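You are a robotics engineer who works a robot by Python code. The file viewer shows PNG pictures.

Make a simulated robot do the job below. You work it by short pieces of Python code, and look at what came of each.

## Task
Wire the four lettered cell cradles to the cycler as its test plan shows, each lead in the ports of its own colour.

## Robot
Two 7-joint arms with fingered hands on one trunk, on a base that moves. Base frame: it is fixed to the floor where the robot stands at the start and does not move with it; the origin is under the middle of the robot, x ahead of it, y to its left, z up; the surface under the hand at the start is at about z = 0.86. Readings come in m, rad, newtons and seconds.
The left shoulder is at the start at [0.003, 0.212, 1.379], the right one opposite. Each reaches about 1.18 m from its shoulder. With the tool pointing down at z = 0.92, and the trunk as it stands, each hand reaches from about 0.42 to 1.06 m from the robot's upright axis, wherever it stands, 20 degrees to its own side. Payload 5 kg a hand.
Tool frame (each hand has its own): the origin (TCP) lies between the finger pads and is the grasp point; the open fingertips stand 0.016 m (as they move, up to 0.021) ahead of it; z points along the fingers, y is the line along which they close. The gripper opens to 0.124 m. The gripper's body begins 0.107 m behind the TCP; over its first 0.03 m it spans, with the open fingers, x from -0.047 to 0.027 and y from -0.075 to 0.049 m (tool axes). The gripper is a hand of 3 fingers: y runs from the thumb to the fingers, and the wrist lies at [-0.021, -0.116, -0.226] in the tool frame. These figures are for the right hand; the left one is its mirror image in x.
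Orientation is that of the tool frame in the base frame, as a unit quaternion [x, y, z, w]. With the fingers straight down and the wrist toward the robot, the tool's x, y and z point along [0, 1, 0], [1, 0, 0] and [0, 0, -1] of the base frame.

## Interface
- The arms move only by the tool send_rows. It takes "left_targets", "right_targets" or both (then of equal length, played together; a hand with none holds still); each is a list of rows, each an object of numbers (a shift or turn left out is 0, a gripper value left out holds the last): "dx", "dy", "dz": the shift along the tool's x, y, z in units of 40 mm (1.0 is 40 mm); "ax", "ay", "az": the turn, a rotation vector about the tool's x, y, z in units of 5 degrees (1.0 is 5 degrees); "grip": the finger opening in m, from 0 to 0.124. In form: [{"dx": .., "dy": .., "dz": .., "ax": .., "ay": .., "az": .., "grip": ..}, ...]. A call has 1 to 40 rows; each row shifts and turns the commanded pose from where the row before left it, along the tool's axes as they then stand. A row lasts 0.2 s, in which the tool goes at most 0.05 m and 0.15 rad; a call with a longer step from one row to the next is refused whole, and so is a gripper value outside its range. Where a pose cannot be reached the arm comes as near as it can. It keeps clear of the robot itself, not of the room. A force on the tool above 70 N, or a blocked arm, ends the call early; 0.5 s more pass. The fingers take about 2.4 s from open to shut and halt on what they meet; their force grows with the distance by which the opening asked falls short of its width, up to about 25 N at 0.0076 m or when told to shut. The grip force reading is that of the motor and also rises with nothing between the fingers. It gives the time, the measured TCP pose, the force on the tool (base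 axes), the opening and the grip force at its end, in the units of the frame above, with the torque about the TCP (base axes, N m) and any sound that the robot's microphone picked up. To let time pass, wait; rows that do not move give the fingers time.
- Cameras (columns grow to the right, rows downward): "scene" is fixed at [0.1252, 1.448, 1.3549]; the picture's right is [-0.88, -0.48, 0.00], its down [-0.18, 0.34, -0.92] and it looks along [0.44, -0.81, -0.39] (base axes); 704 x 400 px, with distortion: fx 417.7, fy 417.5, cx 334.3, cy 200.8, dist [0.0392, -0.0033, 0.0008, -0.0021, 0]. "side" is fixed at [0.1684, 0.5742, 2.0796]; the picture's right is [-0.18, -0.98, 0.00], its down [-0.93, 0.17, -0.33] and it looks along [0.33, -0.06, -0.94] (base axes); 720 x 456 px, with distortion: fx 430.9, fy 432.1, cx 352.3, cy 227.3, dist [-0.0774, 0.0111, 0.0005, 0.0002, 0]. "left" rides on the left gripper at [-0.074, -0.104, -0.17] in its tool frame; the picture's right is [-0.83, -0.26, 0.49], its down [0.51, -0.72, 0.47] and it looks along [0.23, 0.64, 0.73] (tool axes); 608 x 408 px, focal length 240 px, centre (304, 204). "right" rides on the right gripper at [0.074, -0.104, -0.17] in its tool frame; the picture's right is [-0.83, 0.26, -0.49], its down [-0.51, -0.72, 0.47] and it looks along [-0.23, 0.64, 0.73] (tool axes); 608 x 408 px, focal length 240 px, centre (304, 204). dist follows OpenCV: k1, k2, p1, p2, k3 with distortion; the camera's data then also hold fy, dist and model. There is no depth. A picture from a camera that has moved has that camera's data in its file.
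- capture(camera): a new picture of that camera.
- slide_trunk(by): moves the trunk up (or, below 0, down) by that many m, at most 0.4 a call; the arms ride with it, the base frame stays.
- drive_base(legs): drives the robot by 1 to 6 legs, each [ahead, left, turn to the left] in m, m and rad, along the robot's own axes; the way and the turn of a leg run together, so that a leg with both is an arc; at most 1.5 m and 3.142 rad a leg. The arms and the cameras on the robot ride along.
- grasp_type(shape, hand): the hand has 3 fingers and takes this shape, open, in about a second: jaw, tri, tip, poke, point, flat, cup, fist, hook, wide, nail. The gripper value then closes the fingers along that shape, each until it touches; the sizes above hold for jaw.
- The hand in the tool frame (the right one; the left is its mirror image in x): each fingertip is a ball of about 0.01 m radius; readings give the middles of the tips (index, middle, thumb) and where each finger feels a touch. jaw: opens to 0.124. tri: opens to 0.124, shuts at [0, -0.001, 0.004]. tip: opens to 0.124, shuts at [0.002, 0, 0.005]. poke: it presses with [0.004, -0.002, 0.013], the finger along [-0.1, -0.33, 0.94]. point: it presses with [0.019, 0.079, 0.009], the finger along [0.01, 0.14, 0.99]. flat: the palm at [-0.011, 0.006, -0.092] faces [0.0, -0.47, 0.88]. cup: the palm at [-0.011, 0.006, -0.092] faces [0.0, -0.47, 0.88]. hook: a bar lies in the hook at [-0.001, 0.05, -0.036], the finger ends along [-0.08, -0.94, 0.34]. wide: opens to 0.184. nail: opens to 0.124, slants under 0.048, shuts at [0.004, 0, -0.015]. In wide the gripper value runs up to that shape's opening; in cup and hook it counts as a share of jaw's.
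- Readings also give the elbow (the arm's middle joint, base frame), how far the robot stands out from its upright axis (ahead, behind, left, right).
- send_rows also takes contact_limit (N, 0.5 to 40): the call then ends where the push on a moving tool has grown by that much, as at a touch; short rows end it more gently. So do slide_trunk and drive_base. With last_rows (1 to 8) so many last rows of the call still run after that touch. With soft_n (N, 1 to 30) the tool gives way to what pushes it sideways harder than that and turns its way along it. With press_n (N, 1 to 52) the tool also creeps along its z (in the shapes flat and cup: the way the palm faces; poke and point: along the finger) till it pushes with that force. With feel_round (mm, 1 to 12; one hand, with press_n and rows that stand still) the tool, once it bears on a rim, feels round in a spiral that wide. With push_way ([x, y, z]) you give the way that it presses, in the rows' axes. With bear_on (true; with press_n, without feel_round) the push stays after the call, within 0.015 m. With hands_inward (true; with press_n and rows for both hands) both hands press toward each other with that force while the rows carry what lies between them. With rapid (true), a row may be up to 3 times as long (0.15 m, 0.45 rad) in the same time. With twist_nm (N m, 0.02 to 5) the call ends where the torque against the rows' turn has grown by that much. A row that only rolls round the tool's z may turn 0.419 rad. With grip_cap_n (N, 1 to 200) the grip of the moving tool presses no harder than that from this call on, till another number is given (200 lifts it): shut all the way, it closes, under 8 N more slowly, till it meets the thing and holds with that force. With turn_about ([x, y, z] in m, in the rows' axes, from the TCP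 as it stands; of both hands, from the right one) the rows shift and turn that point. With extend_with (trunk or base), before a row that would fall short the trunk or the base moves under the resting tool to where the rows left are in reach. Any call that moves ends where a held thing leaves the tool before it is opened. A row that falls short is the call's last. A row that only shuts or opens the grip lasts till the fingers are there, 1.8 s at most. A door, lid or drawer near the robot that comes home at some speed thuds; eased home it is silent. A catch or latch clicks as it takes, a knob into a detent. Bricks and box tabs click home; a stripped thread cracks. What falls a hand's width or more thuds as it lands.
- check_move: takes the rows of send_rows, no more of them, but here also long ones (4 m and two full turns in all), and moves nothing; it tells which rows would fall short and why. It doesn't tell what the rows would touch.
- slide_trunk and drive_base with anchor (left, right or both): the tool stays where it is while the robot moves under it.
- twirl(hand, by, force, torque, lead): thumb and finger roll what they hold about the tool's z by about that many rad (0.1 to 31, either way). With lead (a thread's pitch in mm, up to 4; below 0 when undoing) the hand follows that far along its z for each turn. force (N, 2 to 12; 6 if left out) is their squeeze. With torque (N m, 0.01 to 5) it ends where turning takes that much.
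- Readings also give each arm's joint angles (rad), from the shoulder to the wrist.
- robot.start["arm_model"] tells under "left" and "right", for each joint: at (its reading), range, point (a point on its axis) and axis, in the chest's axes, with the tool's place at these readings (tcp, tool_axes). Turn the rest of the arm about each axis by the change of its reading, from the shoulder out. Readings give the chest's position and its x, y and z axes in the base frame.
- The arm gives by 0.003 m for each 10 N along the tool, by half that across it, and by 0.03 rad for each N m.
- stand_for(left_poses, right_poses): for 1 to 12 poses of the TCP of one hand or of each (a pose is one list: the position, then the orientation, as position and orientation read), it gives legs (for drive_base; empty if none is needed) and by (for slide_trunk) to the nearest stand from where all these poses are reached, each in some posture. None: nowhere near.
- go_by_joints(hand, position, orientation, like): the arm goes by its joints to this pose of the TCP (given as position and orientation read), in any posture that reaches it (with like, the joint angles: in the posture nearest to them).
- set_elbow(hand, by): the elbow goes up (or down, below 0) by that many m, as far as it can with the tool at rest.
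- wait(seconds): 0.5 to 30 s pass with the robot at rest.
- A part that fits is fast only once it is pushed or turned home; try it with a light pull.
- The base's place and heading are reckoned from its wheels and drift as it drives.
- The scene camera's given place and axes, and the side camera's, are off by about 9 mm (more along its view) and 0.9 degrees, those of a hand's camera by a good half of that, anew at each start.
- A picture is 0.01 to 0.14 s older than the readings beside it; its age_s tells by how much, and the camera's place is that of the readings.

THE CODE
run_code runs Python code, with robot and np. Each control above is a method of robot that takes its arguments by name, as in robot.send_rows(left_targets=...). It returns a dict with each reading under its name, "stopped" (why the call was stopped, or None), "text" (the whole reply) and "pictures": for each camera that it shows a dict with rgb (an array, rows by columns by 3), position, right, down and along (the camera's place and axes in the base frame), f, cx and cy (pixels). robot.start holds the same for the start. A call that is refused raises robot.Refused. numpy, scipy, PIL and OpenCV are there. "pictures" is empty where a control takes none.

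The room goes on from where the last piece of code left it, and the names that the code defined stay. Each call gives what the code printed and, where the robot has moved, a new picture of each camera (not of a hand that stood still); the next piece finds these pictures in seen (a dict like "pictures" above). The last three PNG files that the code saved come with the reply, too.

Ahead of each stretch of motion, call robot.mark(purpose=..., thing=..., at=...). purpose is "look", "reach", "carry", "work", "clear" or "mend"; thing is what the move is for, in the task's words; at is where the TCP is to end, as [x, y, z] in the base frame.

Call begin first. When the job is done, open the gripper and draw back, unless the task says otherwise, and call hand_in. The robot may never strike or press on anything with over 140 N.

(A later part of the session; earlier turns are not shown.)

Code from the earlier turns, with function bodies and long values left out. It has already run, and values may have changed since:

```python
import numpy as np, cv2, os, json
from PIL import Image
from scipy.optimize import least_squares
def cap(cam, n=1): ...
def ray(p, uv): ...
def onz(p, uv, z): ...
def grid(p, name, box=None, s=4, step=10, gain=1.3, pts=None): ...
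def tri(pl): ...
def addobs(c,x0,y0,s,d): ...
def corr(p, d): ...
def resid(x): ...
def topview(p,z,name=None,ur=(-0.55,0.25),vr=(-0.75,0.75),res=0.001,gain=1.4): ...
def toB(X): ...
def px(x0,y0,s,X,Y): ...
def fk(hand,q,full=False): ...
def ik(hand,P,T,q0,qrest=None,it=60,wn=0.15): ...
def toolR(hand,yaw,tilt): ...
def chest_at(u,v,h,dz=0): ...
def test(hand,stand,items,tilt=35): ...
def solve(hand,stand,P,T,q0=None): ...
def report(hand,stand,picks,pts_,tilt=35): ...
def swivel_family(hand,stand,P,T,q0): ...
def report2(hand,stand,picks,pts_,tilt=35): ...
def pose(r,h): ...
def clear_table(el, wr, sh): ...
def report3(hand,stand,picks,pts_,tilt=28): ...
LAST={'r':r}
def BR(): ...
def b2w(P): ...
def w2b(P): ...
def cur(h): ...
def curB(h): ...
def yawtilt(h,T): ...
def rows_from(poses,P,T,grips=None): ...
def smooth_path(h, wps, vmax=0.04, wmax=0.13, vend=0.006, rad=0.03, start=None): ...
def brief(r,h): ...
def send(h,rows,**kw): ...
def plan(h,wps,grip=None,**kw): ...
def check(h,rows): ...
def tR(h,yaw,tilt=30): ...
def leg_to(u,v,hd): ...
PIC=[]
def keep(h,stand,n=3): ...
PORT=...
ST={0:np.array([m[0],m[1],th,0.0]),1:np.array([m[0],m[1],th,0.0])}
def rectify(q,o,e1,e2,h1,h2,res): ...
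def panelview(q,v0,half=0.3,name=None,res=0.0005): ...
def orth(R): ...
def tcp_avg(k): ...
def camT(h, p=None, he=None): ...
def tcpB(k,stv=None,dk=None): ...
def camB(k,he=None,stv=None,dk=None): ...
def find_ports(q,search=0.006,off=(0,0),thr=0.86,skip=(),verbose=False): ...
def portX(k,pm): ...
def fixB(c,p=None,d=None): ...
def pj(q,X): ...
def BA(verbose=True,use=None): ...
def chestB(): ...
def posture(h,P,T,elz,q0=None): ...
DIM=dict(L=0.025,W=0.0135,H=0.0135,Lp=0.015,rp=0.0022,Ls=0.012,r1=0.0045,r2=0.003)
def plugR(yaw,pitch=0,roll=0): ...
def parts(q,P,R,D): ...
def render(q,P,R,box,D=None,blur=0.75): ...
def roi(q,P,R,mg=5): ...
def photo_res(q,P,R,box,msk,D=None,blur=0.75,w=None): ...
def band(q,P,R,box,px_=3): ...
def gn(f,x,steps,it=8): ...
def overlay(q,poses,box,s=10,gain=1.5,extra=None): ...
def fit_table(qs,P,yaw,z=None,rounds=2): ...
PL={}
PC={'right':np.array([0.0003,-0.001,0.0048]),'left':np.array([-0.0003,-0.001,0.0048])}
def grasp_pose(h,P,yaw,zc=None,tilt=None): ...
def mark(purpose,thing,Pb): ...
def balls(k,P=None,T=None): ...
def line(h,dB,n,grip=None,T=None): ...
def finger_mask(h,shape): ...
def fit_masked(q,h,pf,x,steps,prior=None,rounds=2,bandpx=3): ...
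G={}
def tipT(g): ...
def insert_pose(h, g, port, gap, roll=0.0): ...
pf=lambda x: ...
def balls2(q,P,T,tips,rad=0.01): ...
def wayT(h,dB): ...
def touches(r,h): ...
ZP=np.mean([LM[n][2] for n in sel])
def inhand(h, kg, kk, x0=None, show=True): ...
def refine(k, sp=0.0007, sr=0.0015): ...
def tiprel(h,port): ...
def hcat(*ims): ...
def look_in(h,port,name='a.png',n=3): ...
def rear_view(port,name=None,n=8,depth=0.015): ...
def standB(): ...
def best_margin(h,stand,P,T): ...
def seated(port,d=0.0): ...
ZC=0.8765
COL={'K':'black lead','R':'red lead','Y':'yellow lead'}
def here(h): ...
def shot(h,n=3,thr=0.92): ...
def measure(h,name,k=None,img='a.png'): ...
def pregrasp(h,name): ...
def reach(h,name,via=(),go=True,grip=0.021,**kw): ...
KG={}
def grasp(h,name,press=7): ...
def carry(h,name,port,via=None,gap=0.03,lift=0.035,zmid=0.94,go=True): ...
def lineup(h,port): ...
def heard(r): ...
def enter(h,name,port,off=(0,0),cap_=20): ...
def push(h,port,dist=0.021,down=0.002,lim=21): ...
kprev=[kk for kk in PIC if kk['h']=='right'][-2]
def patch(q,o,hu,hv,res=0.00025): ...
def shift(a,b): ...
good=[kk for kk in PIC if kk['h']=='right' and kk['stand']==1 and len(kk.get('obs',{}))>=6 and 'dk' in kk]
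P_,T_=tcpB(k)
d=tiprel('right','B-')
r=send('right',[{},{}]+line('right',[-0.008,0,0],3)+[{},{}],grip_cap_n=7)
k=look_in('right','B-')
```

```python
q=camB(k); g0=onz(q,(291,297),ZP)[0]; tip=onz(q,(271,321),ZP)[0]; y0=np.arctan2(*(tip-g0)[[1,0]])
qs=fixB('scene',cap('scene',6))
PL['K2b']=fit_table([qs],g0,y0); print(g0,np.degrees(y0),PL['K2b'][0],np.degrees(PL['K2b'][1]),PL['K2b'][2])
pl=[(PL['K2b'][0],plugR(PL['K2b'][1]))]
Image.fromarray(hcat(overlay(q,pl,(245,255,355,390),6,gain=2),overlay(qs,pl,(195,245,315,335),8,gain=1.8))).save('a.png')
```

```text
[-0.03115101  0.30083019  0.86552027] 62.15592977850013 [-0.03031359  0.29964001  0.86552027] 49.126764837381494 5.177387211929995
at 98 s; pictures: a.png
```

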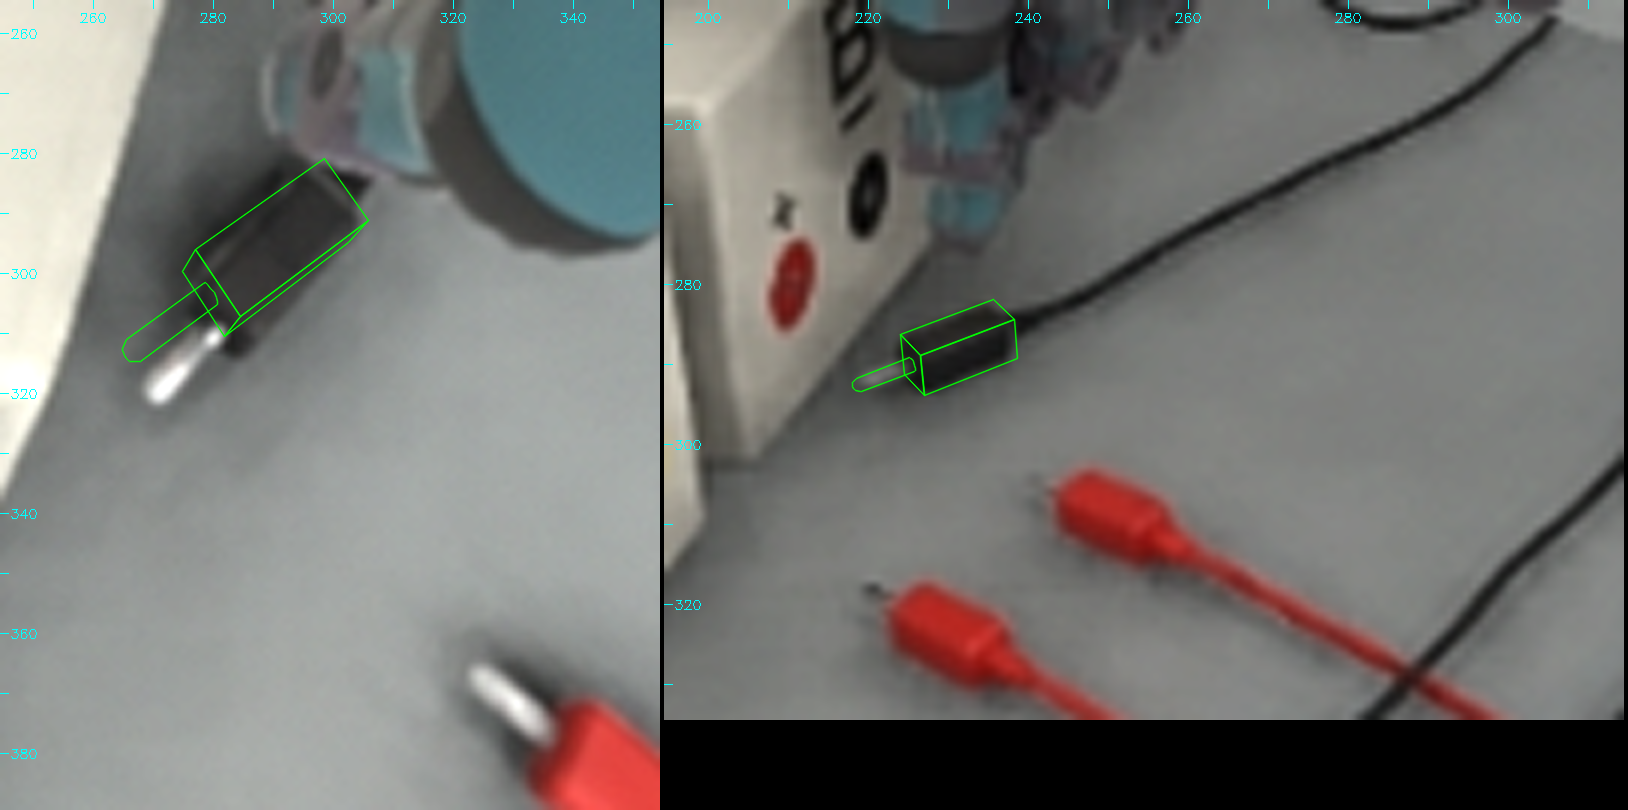

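```python
Pm,ym,rm=fit_table([q],g0,y0); print(Pm,np.degrees(ym),rm); PL['K2b']=(Pm,ym,rm)
SPH=np.array([(0.002,0.020,0.005,0.010),(0.005,0.034,-0.014,0.011),(0.009,0.048,-0.040,0.012),(0.014,0.036,-0.096,0.015),(-0.015,0.039,-0.031,0.012),(0,-0.021,0.003,0.011),(0,-0.034,-0.02,0.015),(0,-0.05,-0.055,0.017),(0,-0.04,-0.115,0.03)])
def reach_u(h,P,T):
    S=SPH.copy()
    if h=='left': S[:,0]*=-1
    X=S[:,:3]@T.T+P; return np.c_[X[:,0]+S[:,3],X[:,2]].round(3)
Tm=tR('right',22,16); Pm_=np.r_[Pm[:2],0.8755]-Tm@PC['right']+[-0.001,0,0]; print(Pm_,reach_u('right',Pm_,Tm)[:,0].max())
mark('mend','black lead',Pm_)
r=send('right',plan('right',[(Pm_+[-0.004,-0.003,0.022],Tm),(Pm_,Tm)],grip=0.029,vmax=0.02,vend=0.003,rad=0.01,wmax=0.1,start=here('right')))
k=shot('right'); Image.fromarray(overlay(camB(k),[(Pm,plugR(ym))],(245,215,345,315),7,gain=1.8,extra=balls(k))).save('a.png')
```

```text
[-0.03081421  0.30266313  0.86552027] 59.55236651953422 8.934071771743785
[-0.03379877  0.30078278  0.87893159] -0.006
t 99.6 right stopped None | B [-0.0342  0.3018  0.8788] yaw 21.7 tilt 15.9 roll 0.0 | F [-1.1 -0.5  0.1] w 0.0284 gf 0.0 | q [0.689, 0.079, -0.442, 1.379, -0.365, -1.639, 1.632] el [-0.54  0.19  0.99]
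    right joints allow a turn about the tool's z of: [1.92, -4.712]
   refine n=4 [-0.8 -0.3 -0.5 -0.4 -1.  -0.4] rms px 0.12
at 100 s; pictures: scene, right, side, a.png
```

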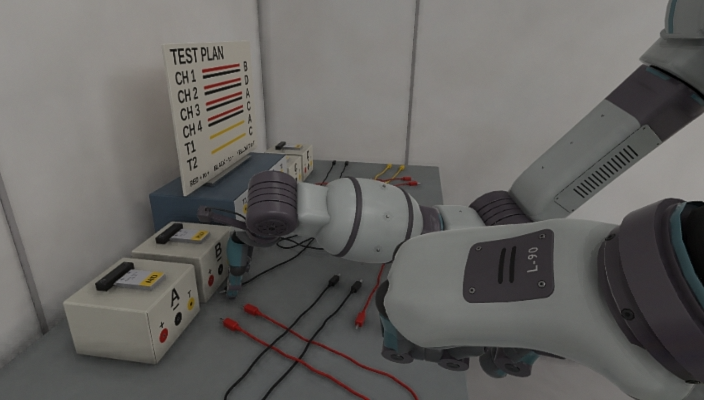

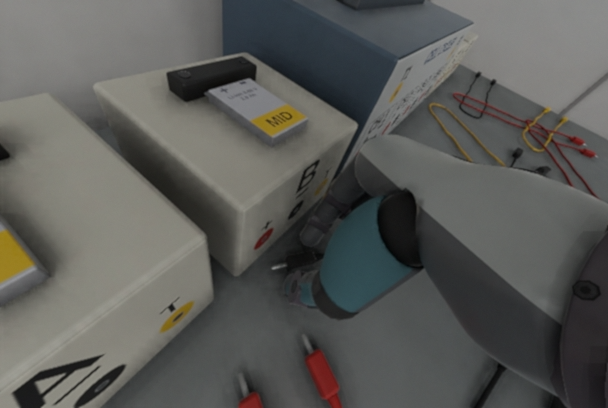

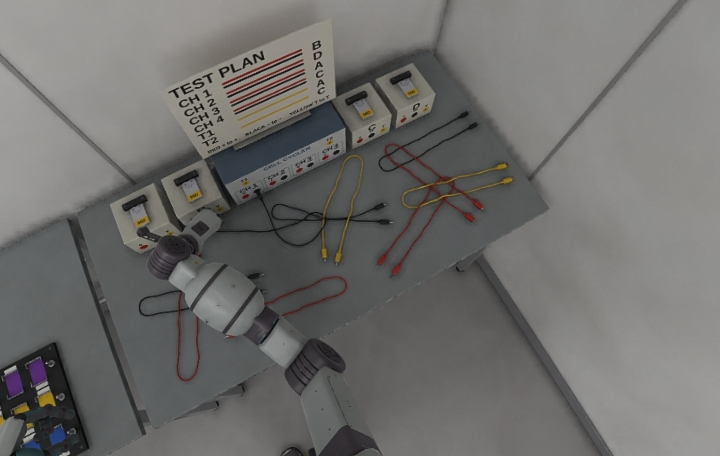

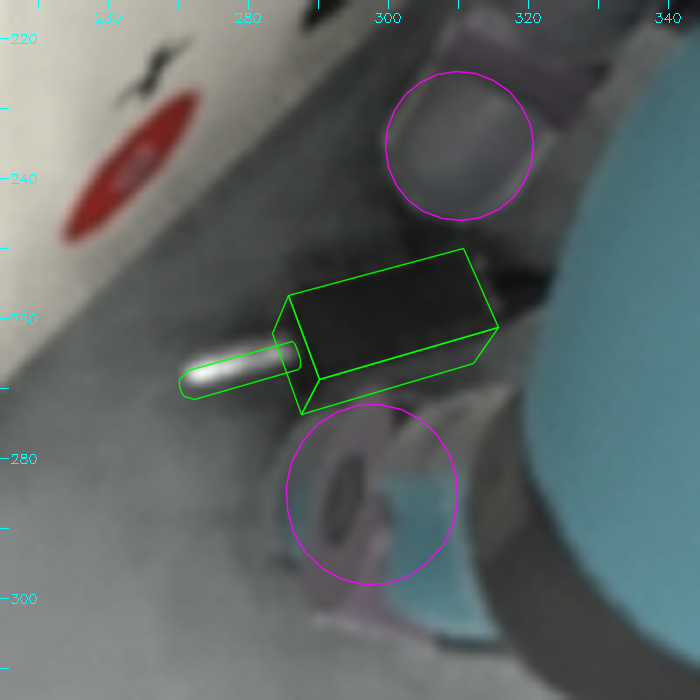

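```python
mark('mend','black lead',[-0.062,0.288,0.879])
r=send('right',line('right',[0,0,-0.0006],1)+[dict(grip=0.006)],grip_cap_n=5); touches(r,'right')
r=send('right',line('right',[-0.028,-0.012,0.001],4)+[dict(grip=0.022)]); touches(r,'right')
P_,T_=curB('right'); c=P_+T_@PC['right']; PL['K2b']=(np.r_[c[:2],ZP],np.radians(42),0)
k=measure('right','K2b')
```

```text
t 101.1 right stopped None | B [-0.0345  0.3006  0.8778] yaw 21.7 tilt 16.1 roll -0.2 | F [-0.1  0.1  0.3] w 0.0123 gf 5.4 | q [0.688, 0.079, -0.442, 1.379, -0.365, -1.637, 1.632] el [-0.54  0.19  0.99]
    right_touch: [[-0.0004, 0.0076, 0.0055], -, [0.0027, -0.0082, 0.0051]] / right joints allow a turn about the tool's z of: [1.92, -4.712]
   tips [0.0028, 0.014, 0.0049] [-0.0004, -0.0153, 0.0035] mid [-0.0117, -0.0056, -0.064] | tip z [np.float64(0.8739), np.float64(0.8743)] touch z [np.float64(0.8724), None, np.float64(0.8736)]
t 103.7 right stopped None | B [-0.0628  0.2889  0.8797] yaw 21.7 tilt 16.1 roll -0.2 | F [-0.5  0.7 -0.1] w 0.0211 gf 0.1 | q [0.63, 0.103, -0.433, 1.48, -0.368, -1.672, 1.616] el [-0.57  0.18  0.98]
    right joints allow a turn about the tool's z of: [2.094, -4.887]
   tips [0.0014, 0.0209, 0.0052] [0.0001, -0.0221, 0.0027] mid [-0.0119, -0.0058, -0.059] | tip z [np.float64(0.8751), np.float64(0.8771)] touch z None
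   refine n=10 [-0.1 -0.4 -0.6  0.3  0.2  0.1] rms px 0.10
    K2b [-0.0603  0.2932  0.8655] yaw 39.1 rms 9.4 moved [0.5 2.5 0. ] -2.9
at 104 s; pictures: scene, right, side, a.png
```

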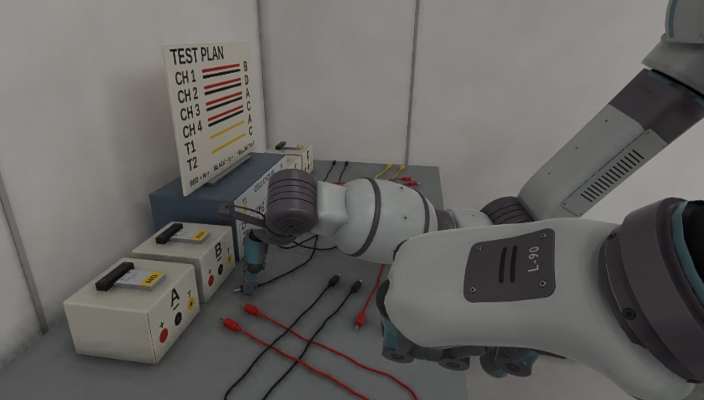

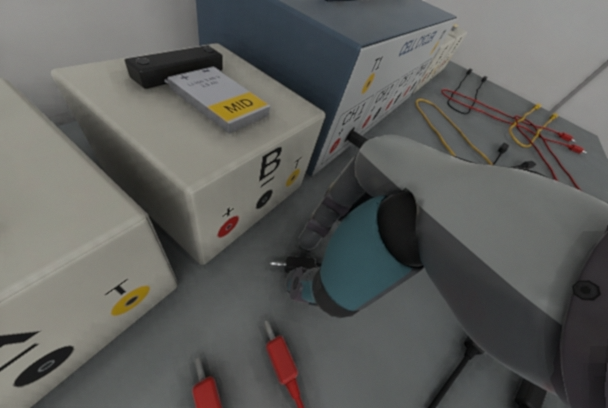

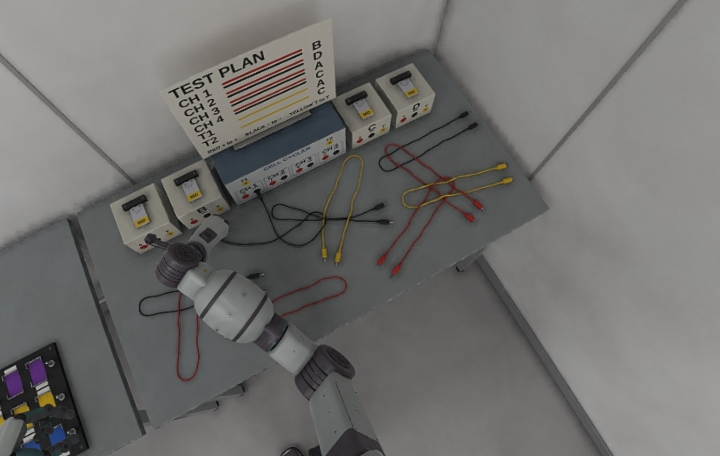

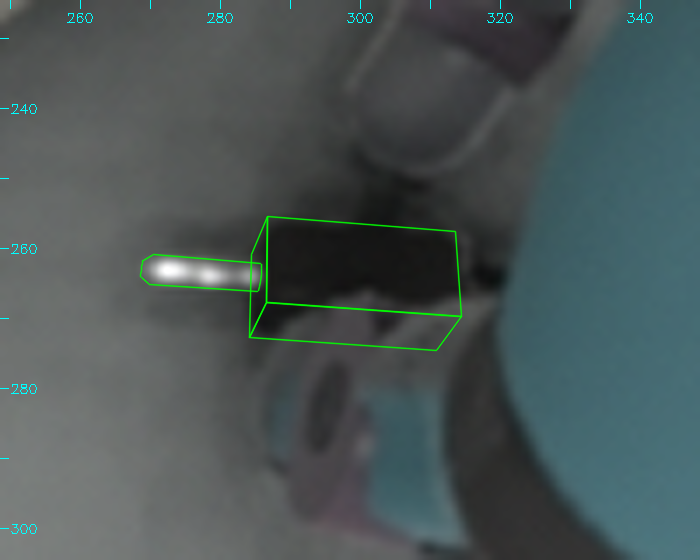

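```python
SKEW={'right':np.radians(-8),'left':np.radians(8)}
def grasp(h,name,press=7,cap_=8):
    P,y=PL[name][:2]; Pg,Tg=grasp_pose(h,P,y+SKEW[h],zc=ZC-0.001)
    mark('reach',COL[name[0]],Pg+[0,0,-0.002])
    r=send(h,plan(h,[(Pg,Tg)],start=here(h),vmax=0.02,vend=0.004))
    r=send(h,line(h,[0,0,-0.002],1)+[{}]*3+[dict(grip=0.0)],press_n=press,push_way=wayT(h,[0,0,-1]),grip_cap_n=cap_); touches(r,h)
    KG[h]=shot(h); G[h]=inhand(h,KG[h],KG[h]); return r
grasp('right','K2b')
k=carry('right','K2b','B-',via=[(np.array([-0.068,0.284,0.915]),tR('right',12,15))],lift=0.02)
```

```text
t 104.8 right stopped None | B [-0.0644  0.2886  0.8793] yaw 31.1 tilt 14.9 roll 0.3 | F [0.2 0.7 0. ] w 0.0211 gf 0.1 | q [0.649, 0.213, -0.527, 1.524, -0.201, -1.627, 1.56] el [-0.56  0.13  0.99]
    right joints allow a turn about the tool's z of: [2.269, -4.712]
t 106.4 right stopped None | B [-0.0663  0.2904  0.8774] yaw 31.2 tilt 15.0 roll 0.6 | F [-2.5  2.3  7.9] w 0.004 gf 3.2 | q [0.648, 0.211, -0.524, 1.52, -0.197, -1.621, 1.56] el [-0.56  0.13  0.99]
    right_touch: [[0.0004, 0.004, 0.0055], -, [-0.0073, -0.02, 0.0141]] / right joints allow a turn about the tool's z of: [2.269, -4.712]
   tips [0.0027, 0.0129, 0.006] [-0.0011, -0.0188, 0.0049] mid [-0.0135, -0.0052, -0.0575] | tip z [np.float64(0.8721), np.float64(0.8726)] touch z [np.float64(0.8721), None, np.float64(0.8621)]
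   refine n=13 [-0.1 -0.1 -0.1  0.2 -0.2 -0.5] rms px 0.25
   in hand [ 0.0044 -0.0023  0.0133] skew 1.6 tip [ 0.0309 -0.0031  0.0204] rms 16.4 tcp z at grasp 0.8772
t 108.6 right stopped None | B [-0.0648  0.2768  0.903 ] yaw -1.5 tilt 15.3 roll 0.2 | F [ 0.5  0.5 -0.2] w 0.007 gf 3.6 | q [0.738, 0.052, -0.443, 1.356, -0.421, -1.927, 1.916] el [-0.53  0.2   1.01]
    right_touch: [[0.0011, 0.0055, 0.0059], -, [0.0016, -0.0074, 0.0042]] / right joints allow a turn about the tool's z of: [1.745, -5.411]
   tips [0.0032, 0.0116, 0.0063] [0.0003, -0.0163, 0.0043] mid [-0.0137, -0.0042, -0.0661] | tip z [np.float64(0.8977), np.float64(0.899)] touch z [np.float64(0.8976), None, np.float64(0.8994)]
   refine n=4 [-0.1 -0.1  0.2 -0.1  0.4 -0. ] rms px 0.04
   in hand [ 0.0028 -0.0022  0.0129] skew 10.5 tip [ 0.0289 -0.0072  0.0199] rms 7.8 tcp z at grasp 0.8772
   tip moved in hand [-2.  -4.2 -0.5] tip-port [-31.1   3.2  -2.2] ['B+', 'B-', 'BT', 'T1']
at 109 s; pictures: scene, right, side, a.png
```

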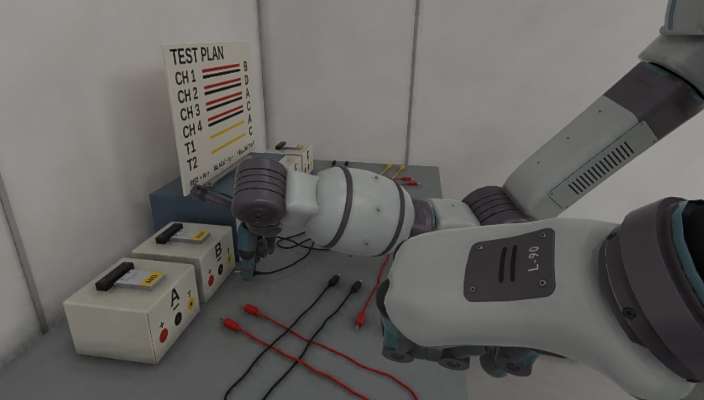

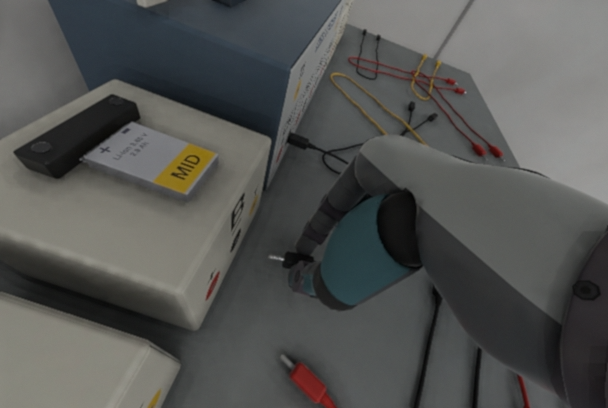

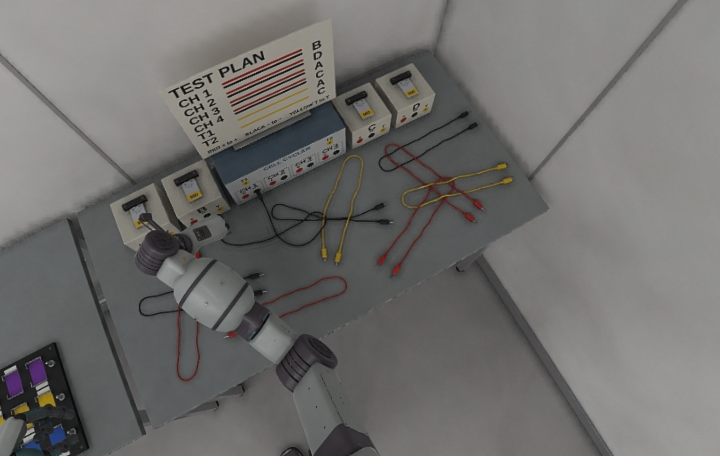

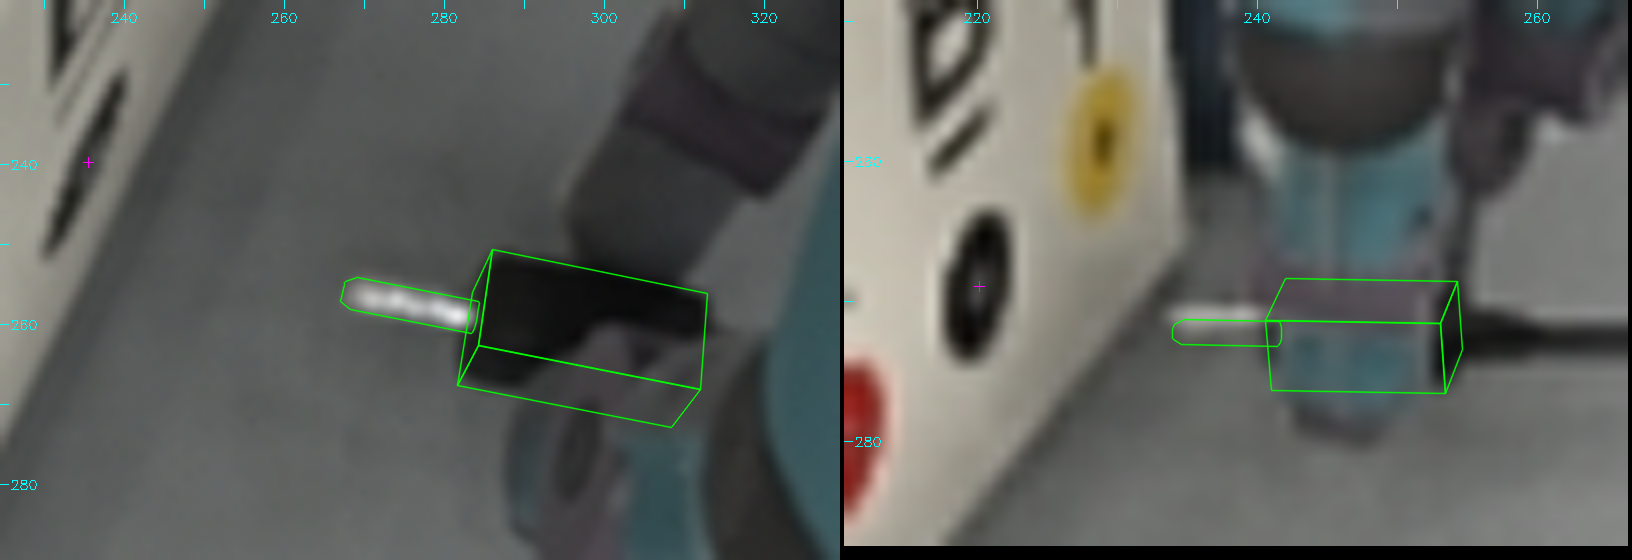

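```python
def adjust(h,g,k,tip_up,tail_up):
    c=camT(h)['position']; upT=tcpB(k)[1].T@np.array([0,0,1.]); a=tipT(g); b=g[0]-g[1][:,0]*0.02
    a=a+(c-a)*tip_up/((c-a)@upT); b=b+(c-b)*tail_up/((c-b)@upT); ax=(a-b)/np.linalg.norm(a-b)
    y=np.cross(g[1][:,2],ax); y/=np.linalg.norm(y)
    return (a-ax*(DIM['L']/2+DIM['Lp']),np.c_[ax,y,np.cross(ax,y)])
def axis_view(qs,P,R,res=0.0001,gain=2.0,back=0.06):
    # picture resampled in the upright plane through the plug's axis
    im=rectify(qs,P+R[:,0]*(0.035-back)/2,-R[:,0],-R[:,2],(0.035+back)/2,0.011,res); im=np.clip(im*gain,0,255).astype(np.uint8); H=im.shape[0]//2
    for x in range(0,im.shape[1],50): cv2.line(im,(x,H),(x+6,H),(0,255,0))
    for d in(0.0275,0.0125,-0.0125): x=int((0.035-d)/res); cv2.line(im,(x,0),(x,18),(0,255,255))
    return im
qs=fixB('scene',cap('scene',16)); P_,T_=tcpB(k); ims=[]
for tu,ta in((0,0),(0.002,-0.0005),(0.003,0),(0.004,0)):
    g=adjust('right',G['right'],k,tu,ta); ims.append(axis_view(qs,P_+T_@g[0],T_@g[1]))
Image.fromarray(np.vstack(ims)).save('a.png')
```

```text
at 109 s; pictures: a.png
```

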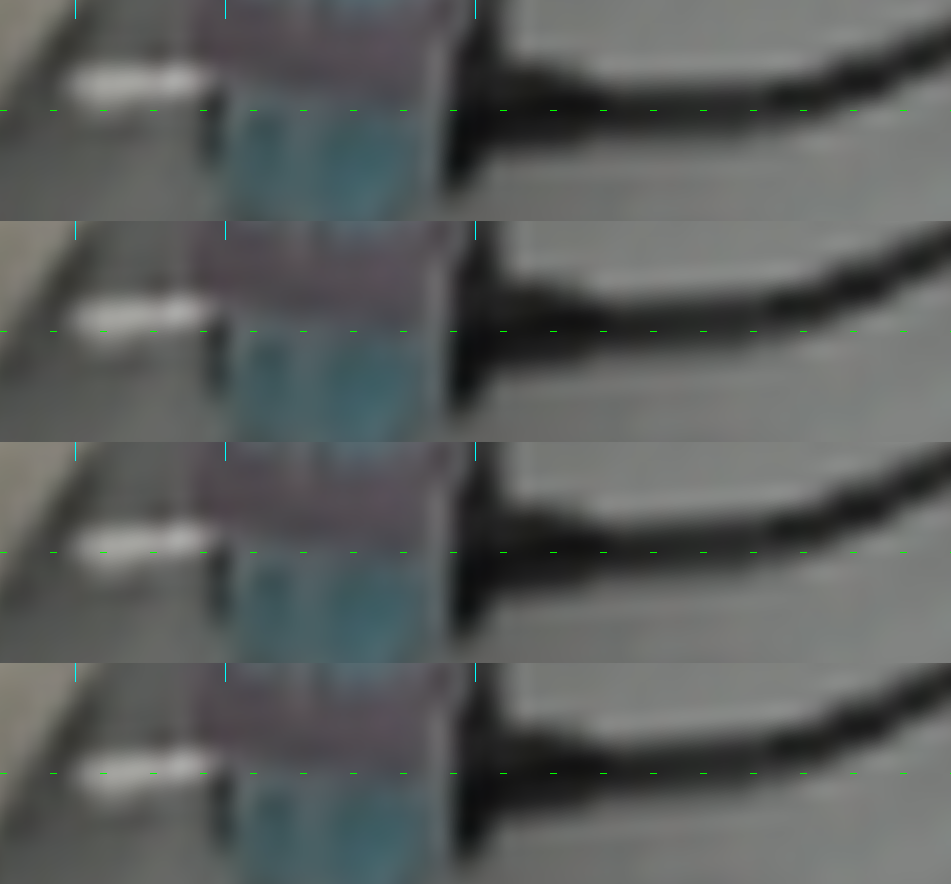

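```python
G['right']=adjust('right',G['right'],k,0.0012,0.0002)
def enter(h,name,port,off=(0,0),depth=0.0085,lim=3.0):
    Pi,Ti=insert_pose(h,G[h],port,0.003); Pi=Pi+[0,off[0],off[1]]
    rows=plan(h,[(Pi+[-0.008,0,0],Ti),(Pi,Ti)],start=here(h),vmax=0.012,vend=0.003,rad=0.006,wmax=0.06)
    c=robot.check_move(**{h+'_targets':rows+line(h,[0.025,0,0],2,T=Ti)})
    if not c['text'].startswith('every row is in reach'): print(c['text']); return None
    mark('work',COL[name[0]],Pi+[0.018,0,0])
    r=send(h,rows); print('   tip',tiprel(h,port))
    r=send(h,line(h,[0.003+depth,0,0],7),contact_limit=lim); d=tiprel(h,port); print('   tip',d)
    return d[0]>3.5
ok=enter('right','K2b','B-'); print(ok)
k=look_in('right','B-')
```

```text
t 110.0 right stopped None | B [-0.0368  0.2772  0.9048] yaw -10.8 tilt 13.4 roll 0.5 | F [ 0.   1.4 -0.5] w 0.0069 gf 3.8 | q [0.845, -0.019, -0.391, 1.141, -0.45, -1.953, 2.023] el [-0.49  0.24  1.04]
    right_touch: [[0.001, 0.005, 0.0049], -, [0.0025, -0.009, 0.0038]] / right joints allow a turn about the tool's z of: [1.396, -5.411]
   tip [-3.2 -1.  -0.5]
t 111.7 right stopped stopped in row 4 (right hand): the force on the tool changed by as much as was asked; the commanded pose now lies on the row's line, as far along as the tool got | B [-0.0329  0.2788  0.9033] yaw -10.8 tilt 13.5 roll 0.5 | F [-0.5  0.4 -0.6] w 0.0037 gf 5.5 | q [0.85, -0.021, -0.389, 1.129, -0.452, -1.946, 2.025] el [-0.49  0.24  1.04]
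    right_touch: [[0.0023, 0.0039, 0.0053], -, [0.0024, -0.0096, 0.0044]] / right joints allow a turn about the tool's z of: [1.396, -5.411] / stopped in row 4 (right hand): the force on the tool changed by as much as was asked; the commanded pose now lies on the row's line, as far along as the tool got
   tip [ 0.8  0.6 -1.9]
False
at 117 s; pictures: scene, right, side, a.png
```

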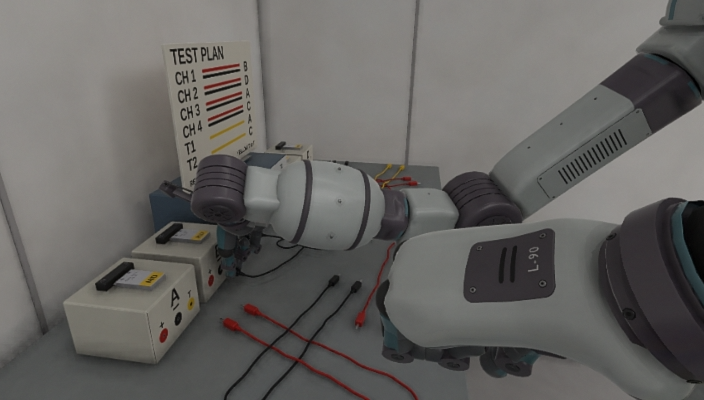

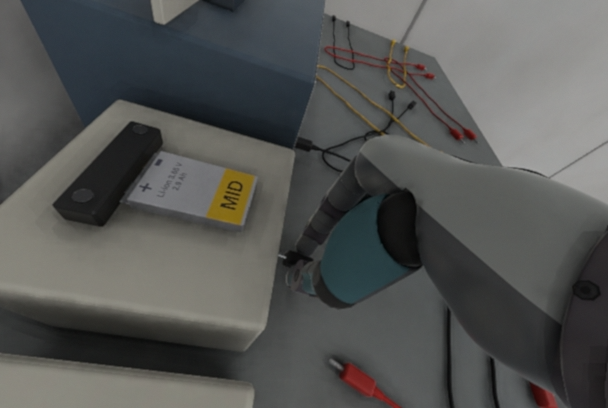

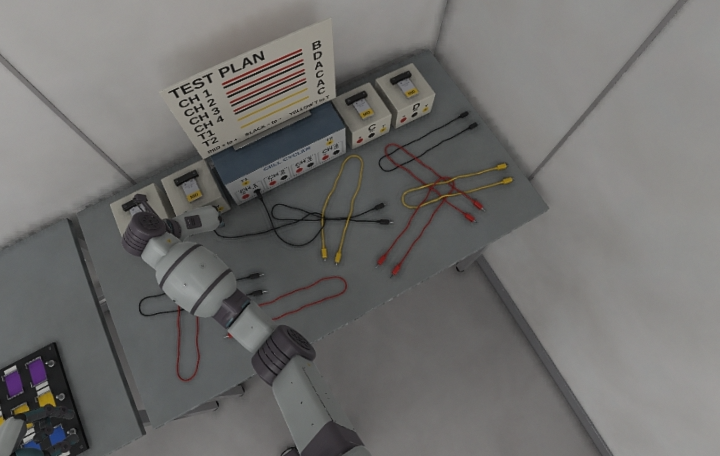

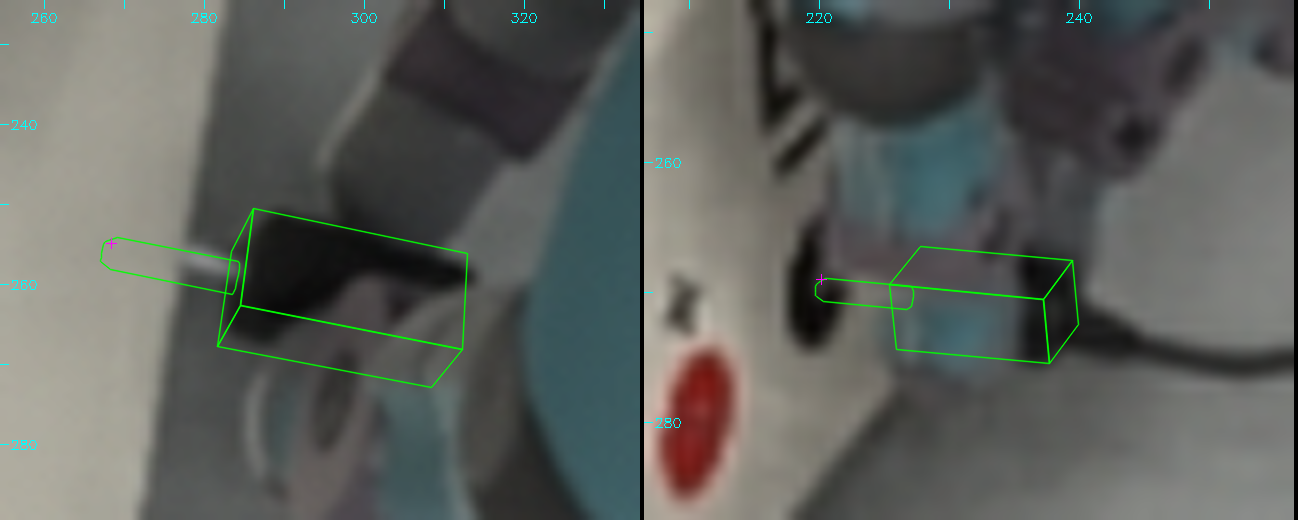

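```python
kl=[kk for kk in PIC if kk['h']=='right'][-2]
def label_refine(k,kref,v0):
    # pose of picture k from the cell label (and clamp) seen in kref
    qr=camB(kref); X=[];U=[]
    for o in([0.032,v0+0.008,0.968],[0.032,v0-0.008,0.968],[0.072,v0+0.006,0.968],[0.072,v0-0.006,0.968]):
        s_=shift(patch(qr,o,0.014,0.013),patch(camB(k),o,0.014,0.013)); print('    ',s_)
        if s_[2]>0.9: X.append(o); U.append(pj(camB(k),np.array(o)+[s_[0]/1e3,s_[1]/1e3,0])[0])
    X=np.array(X);U=np.array(U)
    f=lambda d:np.r_[d[:3]/0.0015,d[3:]/0.0007,((pj(camB(k,dk=d),X)-U)/0.2).ravel()]
    k['dk']=least_squares(f,np.zeros(6),x_scale=1e-3).x; print('   label refine',(k['dk']*1e3).round(1))
label_refine(k,kl,0.279)
P_,T_=tcpB(k); print('model tip-port',(P_+T_@tipT(G['right'])-PORT['B-'])*1e3)
q=camB(k); ax=[PORT['B-']+[-d,0,0] for d in(0,0.005,0.01,0.015,0.04)]
ia=overlay(q,[],(258,238,322,276),16,gain=2.2,extra=[a[None] for a in ax]); ib=grid(kl['p'],None,(258,238,322,276),16,gain=2.0)
Image.fromarray(np.vstack([ib,ia])).save('a.png')
qs=fixB('scene',cap('scene',12)); Image.fromarray(axis_view(qs,PORT['B-']+[-0.027,0,0],np.eye(3))).save('b.png')
```

```text
[-0.15  0.47  0.98]
     [-0.26  0.56  0.98]
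     [-0.58  0.44  0.98]
     [-0.59  0.51  0.96]
   label refine [-0.  -0.3  0.4  0.2  0.2  0.9]
model tip-port [ 0.76647303  0.50834625 -0.79875572]
at 126 s; pictures: a.png, b.png
```

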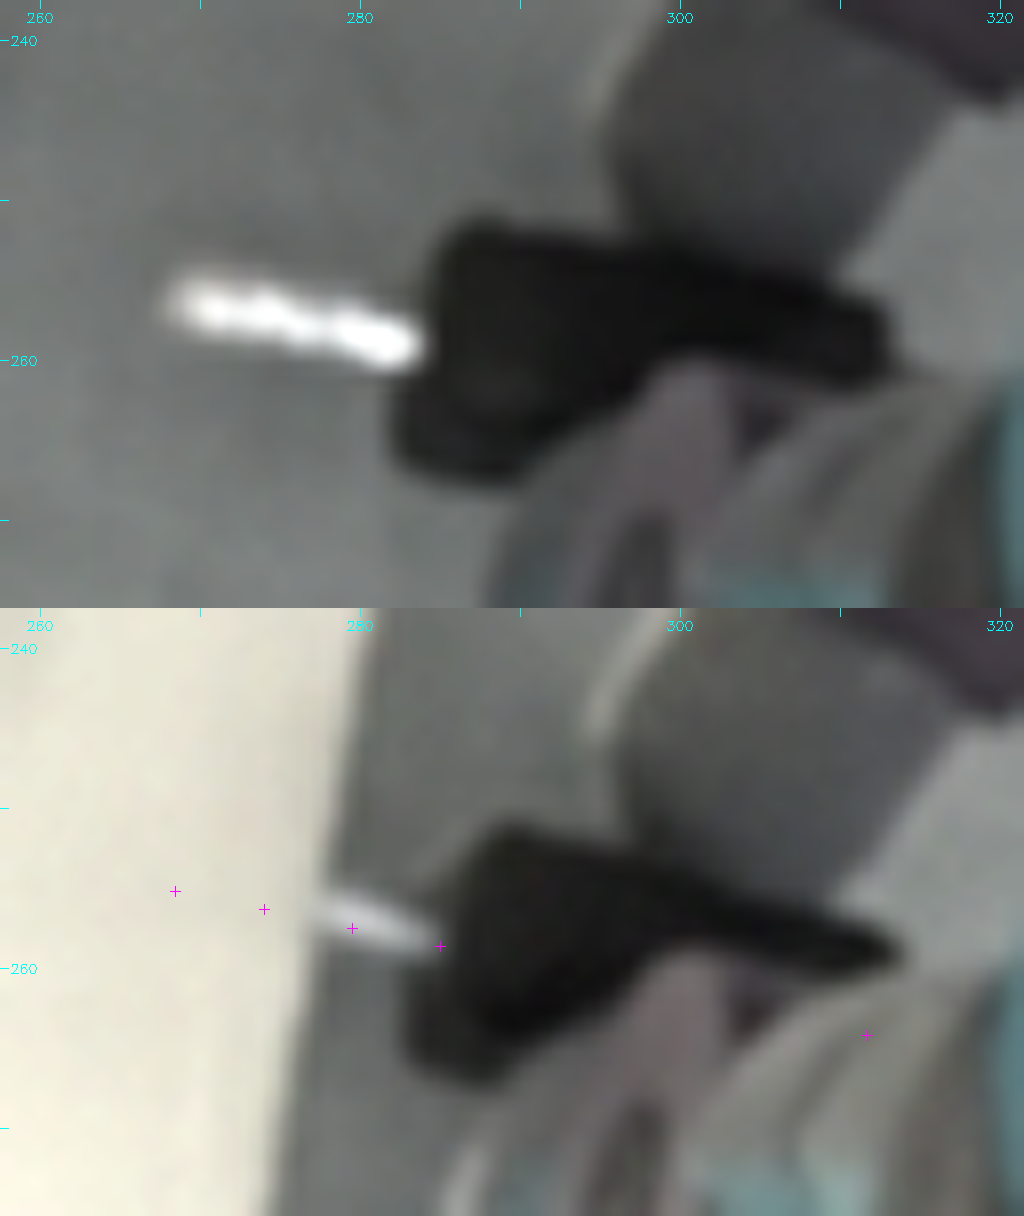

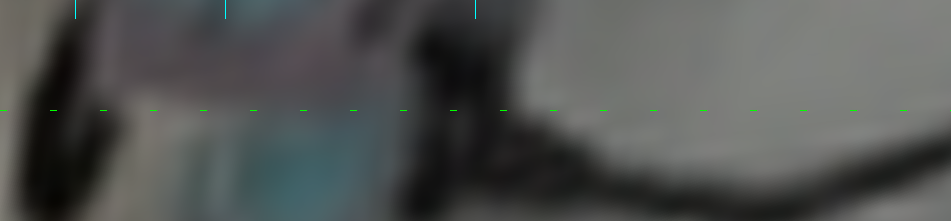

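```python
mark('work','black lead',PORT['B-']+[-0.018,0,0.011])
r=send('right',line('right',[0,0.0004,-0.0022],4)+[{},{}],press_n=2.0,push_way=wayT('right',[1,0,0])); print(tiprel('right','B-'))
def close_look(h,port,kref=None,name='a.png',ns=4):
    k=keep(h,max(ST),2); k['obs']={}
    if kref is not None and port[0] in 'ABCD': label_refine(k,kref,PORT[port[0]+'-'][1])
    ax=[PORT[port]+[-d,0,0] for d in(0,0.005,0.01,0.015,0.04)]; bx=(258,238,322,276) if h=='right' else (285,238,349,276)
    ia=overlay(camB(k),[],bx,15,gain=2.2,extra=[a[None] for a in ax])
    ib=axis_view(fixB('scene',cap('scene',ns)),PORT[port]+[-0.0275,0,0],np.eye(3))
    W=max(ia.shape[1],ib.shape[1]); Image.fromarray(np.vstack([np.pad(i,((0,0),(0,W-i.shape[1]),(0,0))) for i in(ia,ib)])).save(name); return k
k=close_look('right','B-',kl)
```

```text
t 127.8 right stopped None | B [-0.0325  0.2783  0.9031] yaw -10.8 tilt 13.5 roll 0.3 | F [-1.6 -0.8  0.3] w 0.006 gf 3.2 | q [0.852, -0.024, -0.389, 1.121, -0.452, -1.941, 2.028] el [-0.49  0.24  1.04]
    right_touch: [[0.0018, 0.0056, 0.0043], -, [0.0018, -0.0088, 0.0037]] / right joints allow a turn about the tool's z of: [1.222, -5.411]
[ 1.1  0.1 -2.2]
     [-0.38 -0.94  0.97]
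     [-0.41 -0.95  0.97]
     [-0.2  -0.94  0.98]
     [-0.26 -1.    0.96]
   label refine [-0.2  0.3  0.3  0.4  0.6 -0.4]
at 128 s; pictures: scene, side, a.png
```

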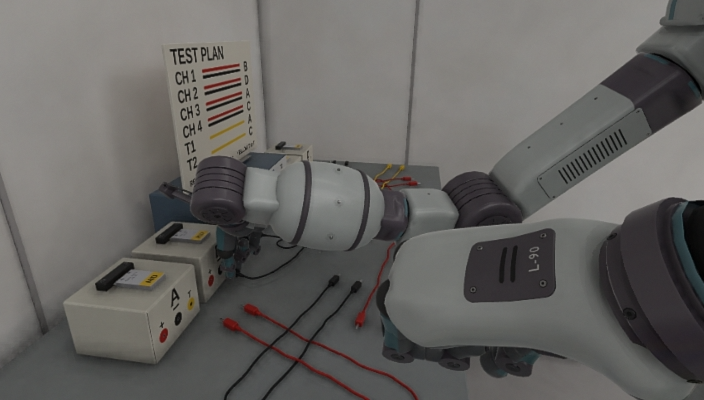

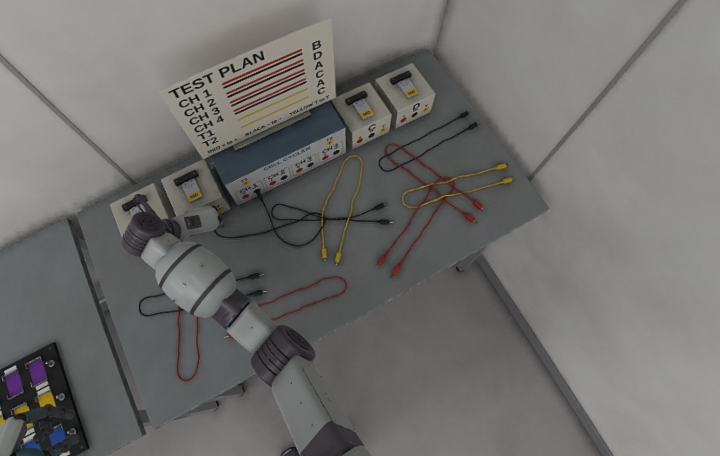

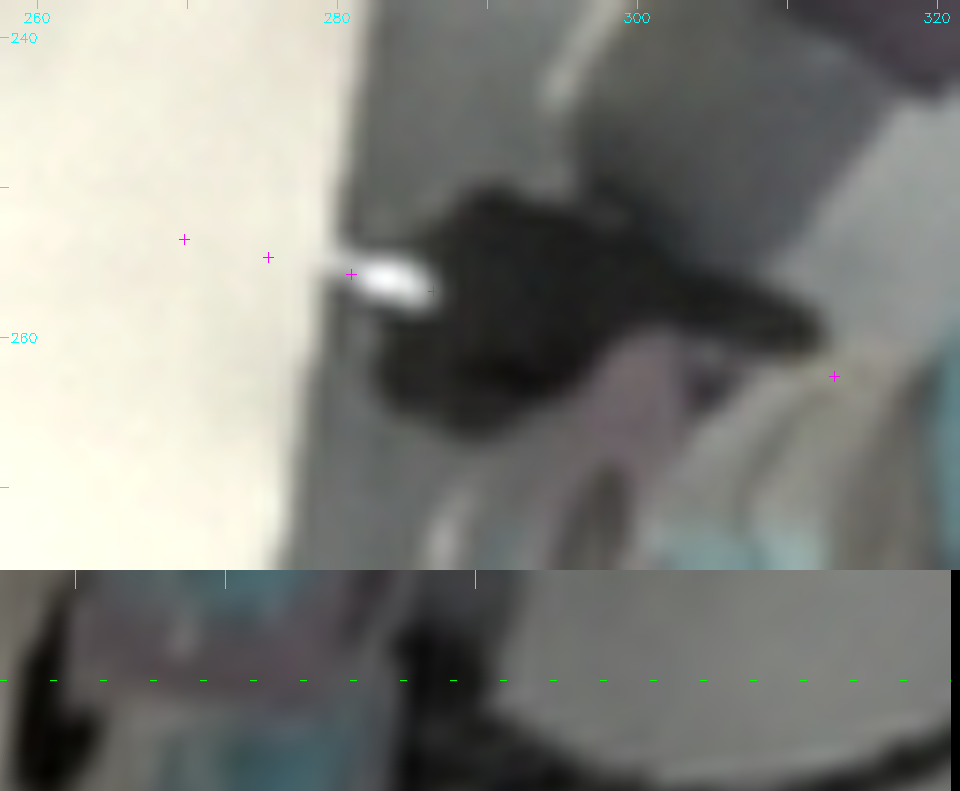

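```python
SC=cap('scene',12); qs=fixB('scene',SC); q=camB(k); P_,T_=tcpB(k)
tips=np.array(LAST['r']['right_fingertips']); pinch=P_+T_@((tips[0]+tips[2])/2); print('pinch',pinch)
def hyp(pitch,yaw,dv=0.0,back=0.004):
    R=plugR(np.radians(yaw),np.radians(pitch)); return (pinch+[0,dv,0]+R@np.array([back,0,-0.005]),R)
rowsI=[]
for hp in(hyp(8,0),hyp(15,2),hyp(22,4)):
    tp=hp[0]+hp[1][:,0]*0.0275; print(((tp-PORT['B-'])*1e3).round(1))
    tail=[np.array([hp[0]-hp[1][:,0]*d]) for d in(0.0125,0.0235,0.04)]
    rowsI.append(hcat(overlay(q,[hp],(264,242,322,274),11,gain=2.4),overlay(qs,[hp],(214,260,262,283),15,gain=2.2,extra=tail))) 
Image.fromarray(np.vstack(rowsI)).save('a.png')
```

```text
pinch [-0.02923867  0.28137845  0.89810112]
[2.6 1.6 3.6]
[2.5 2.7 7.5]
[ 1.8  3.7 11.4]
at 128 s; pictures: a.png
```

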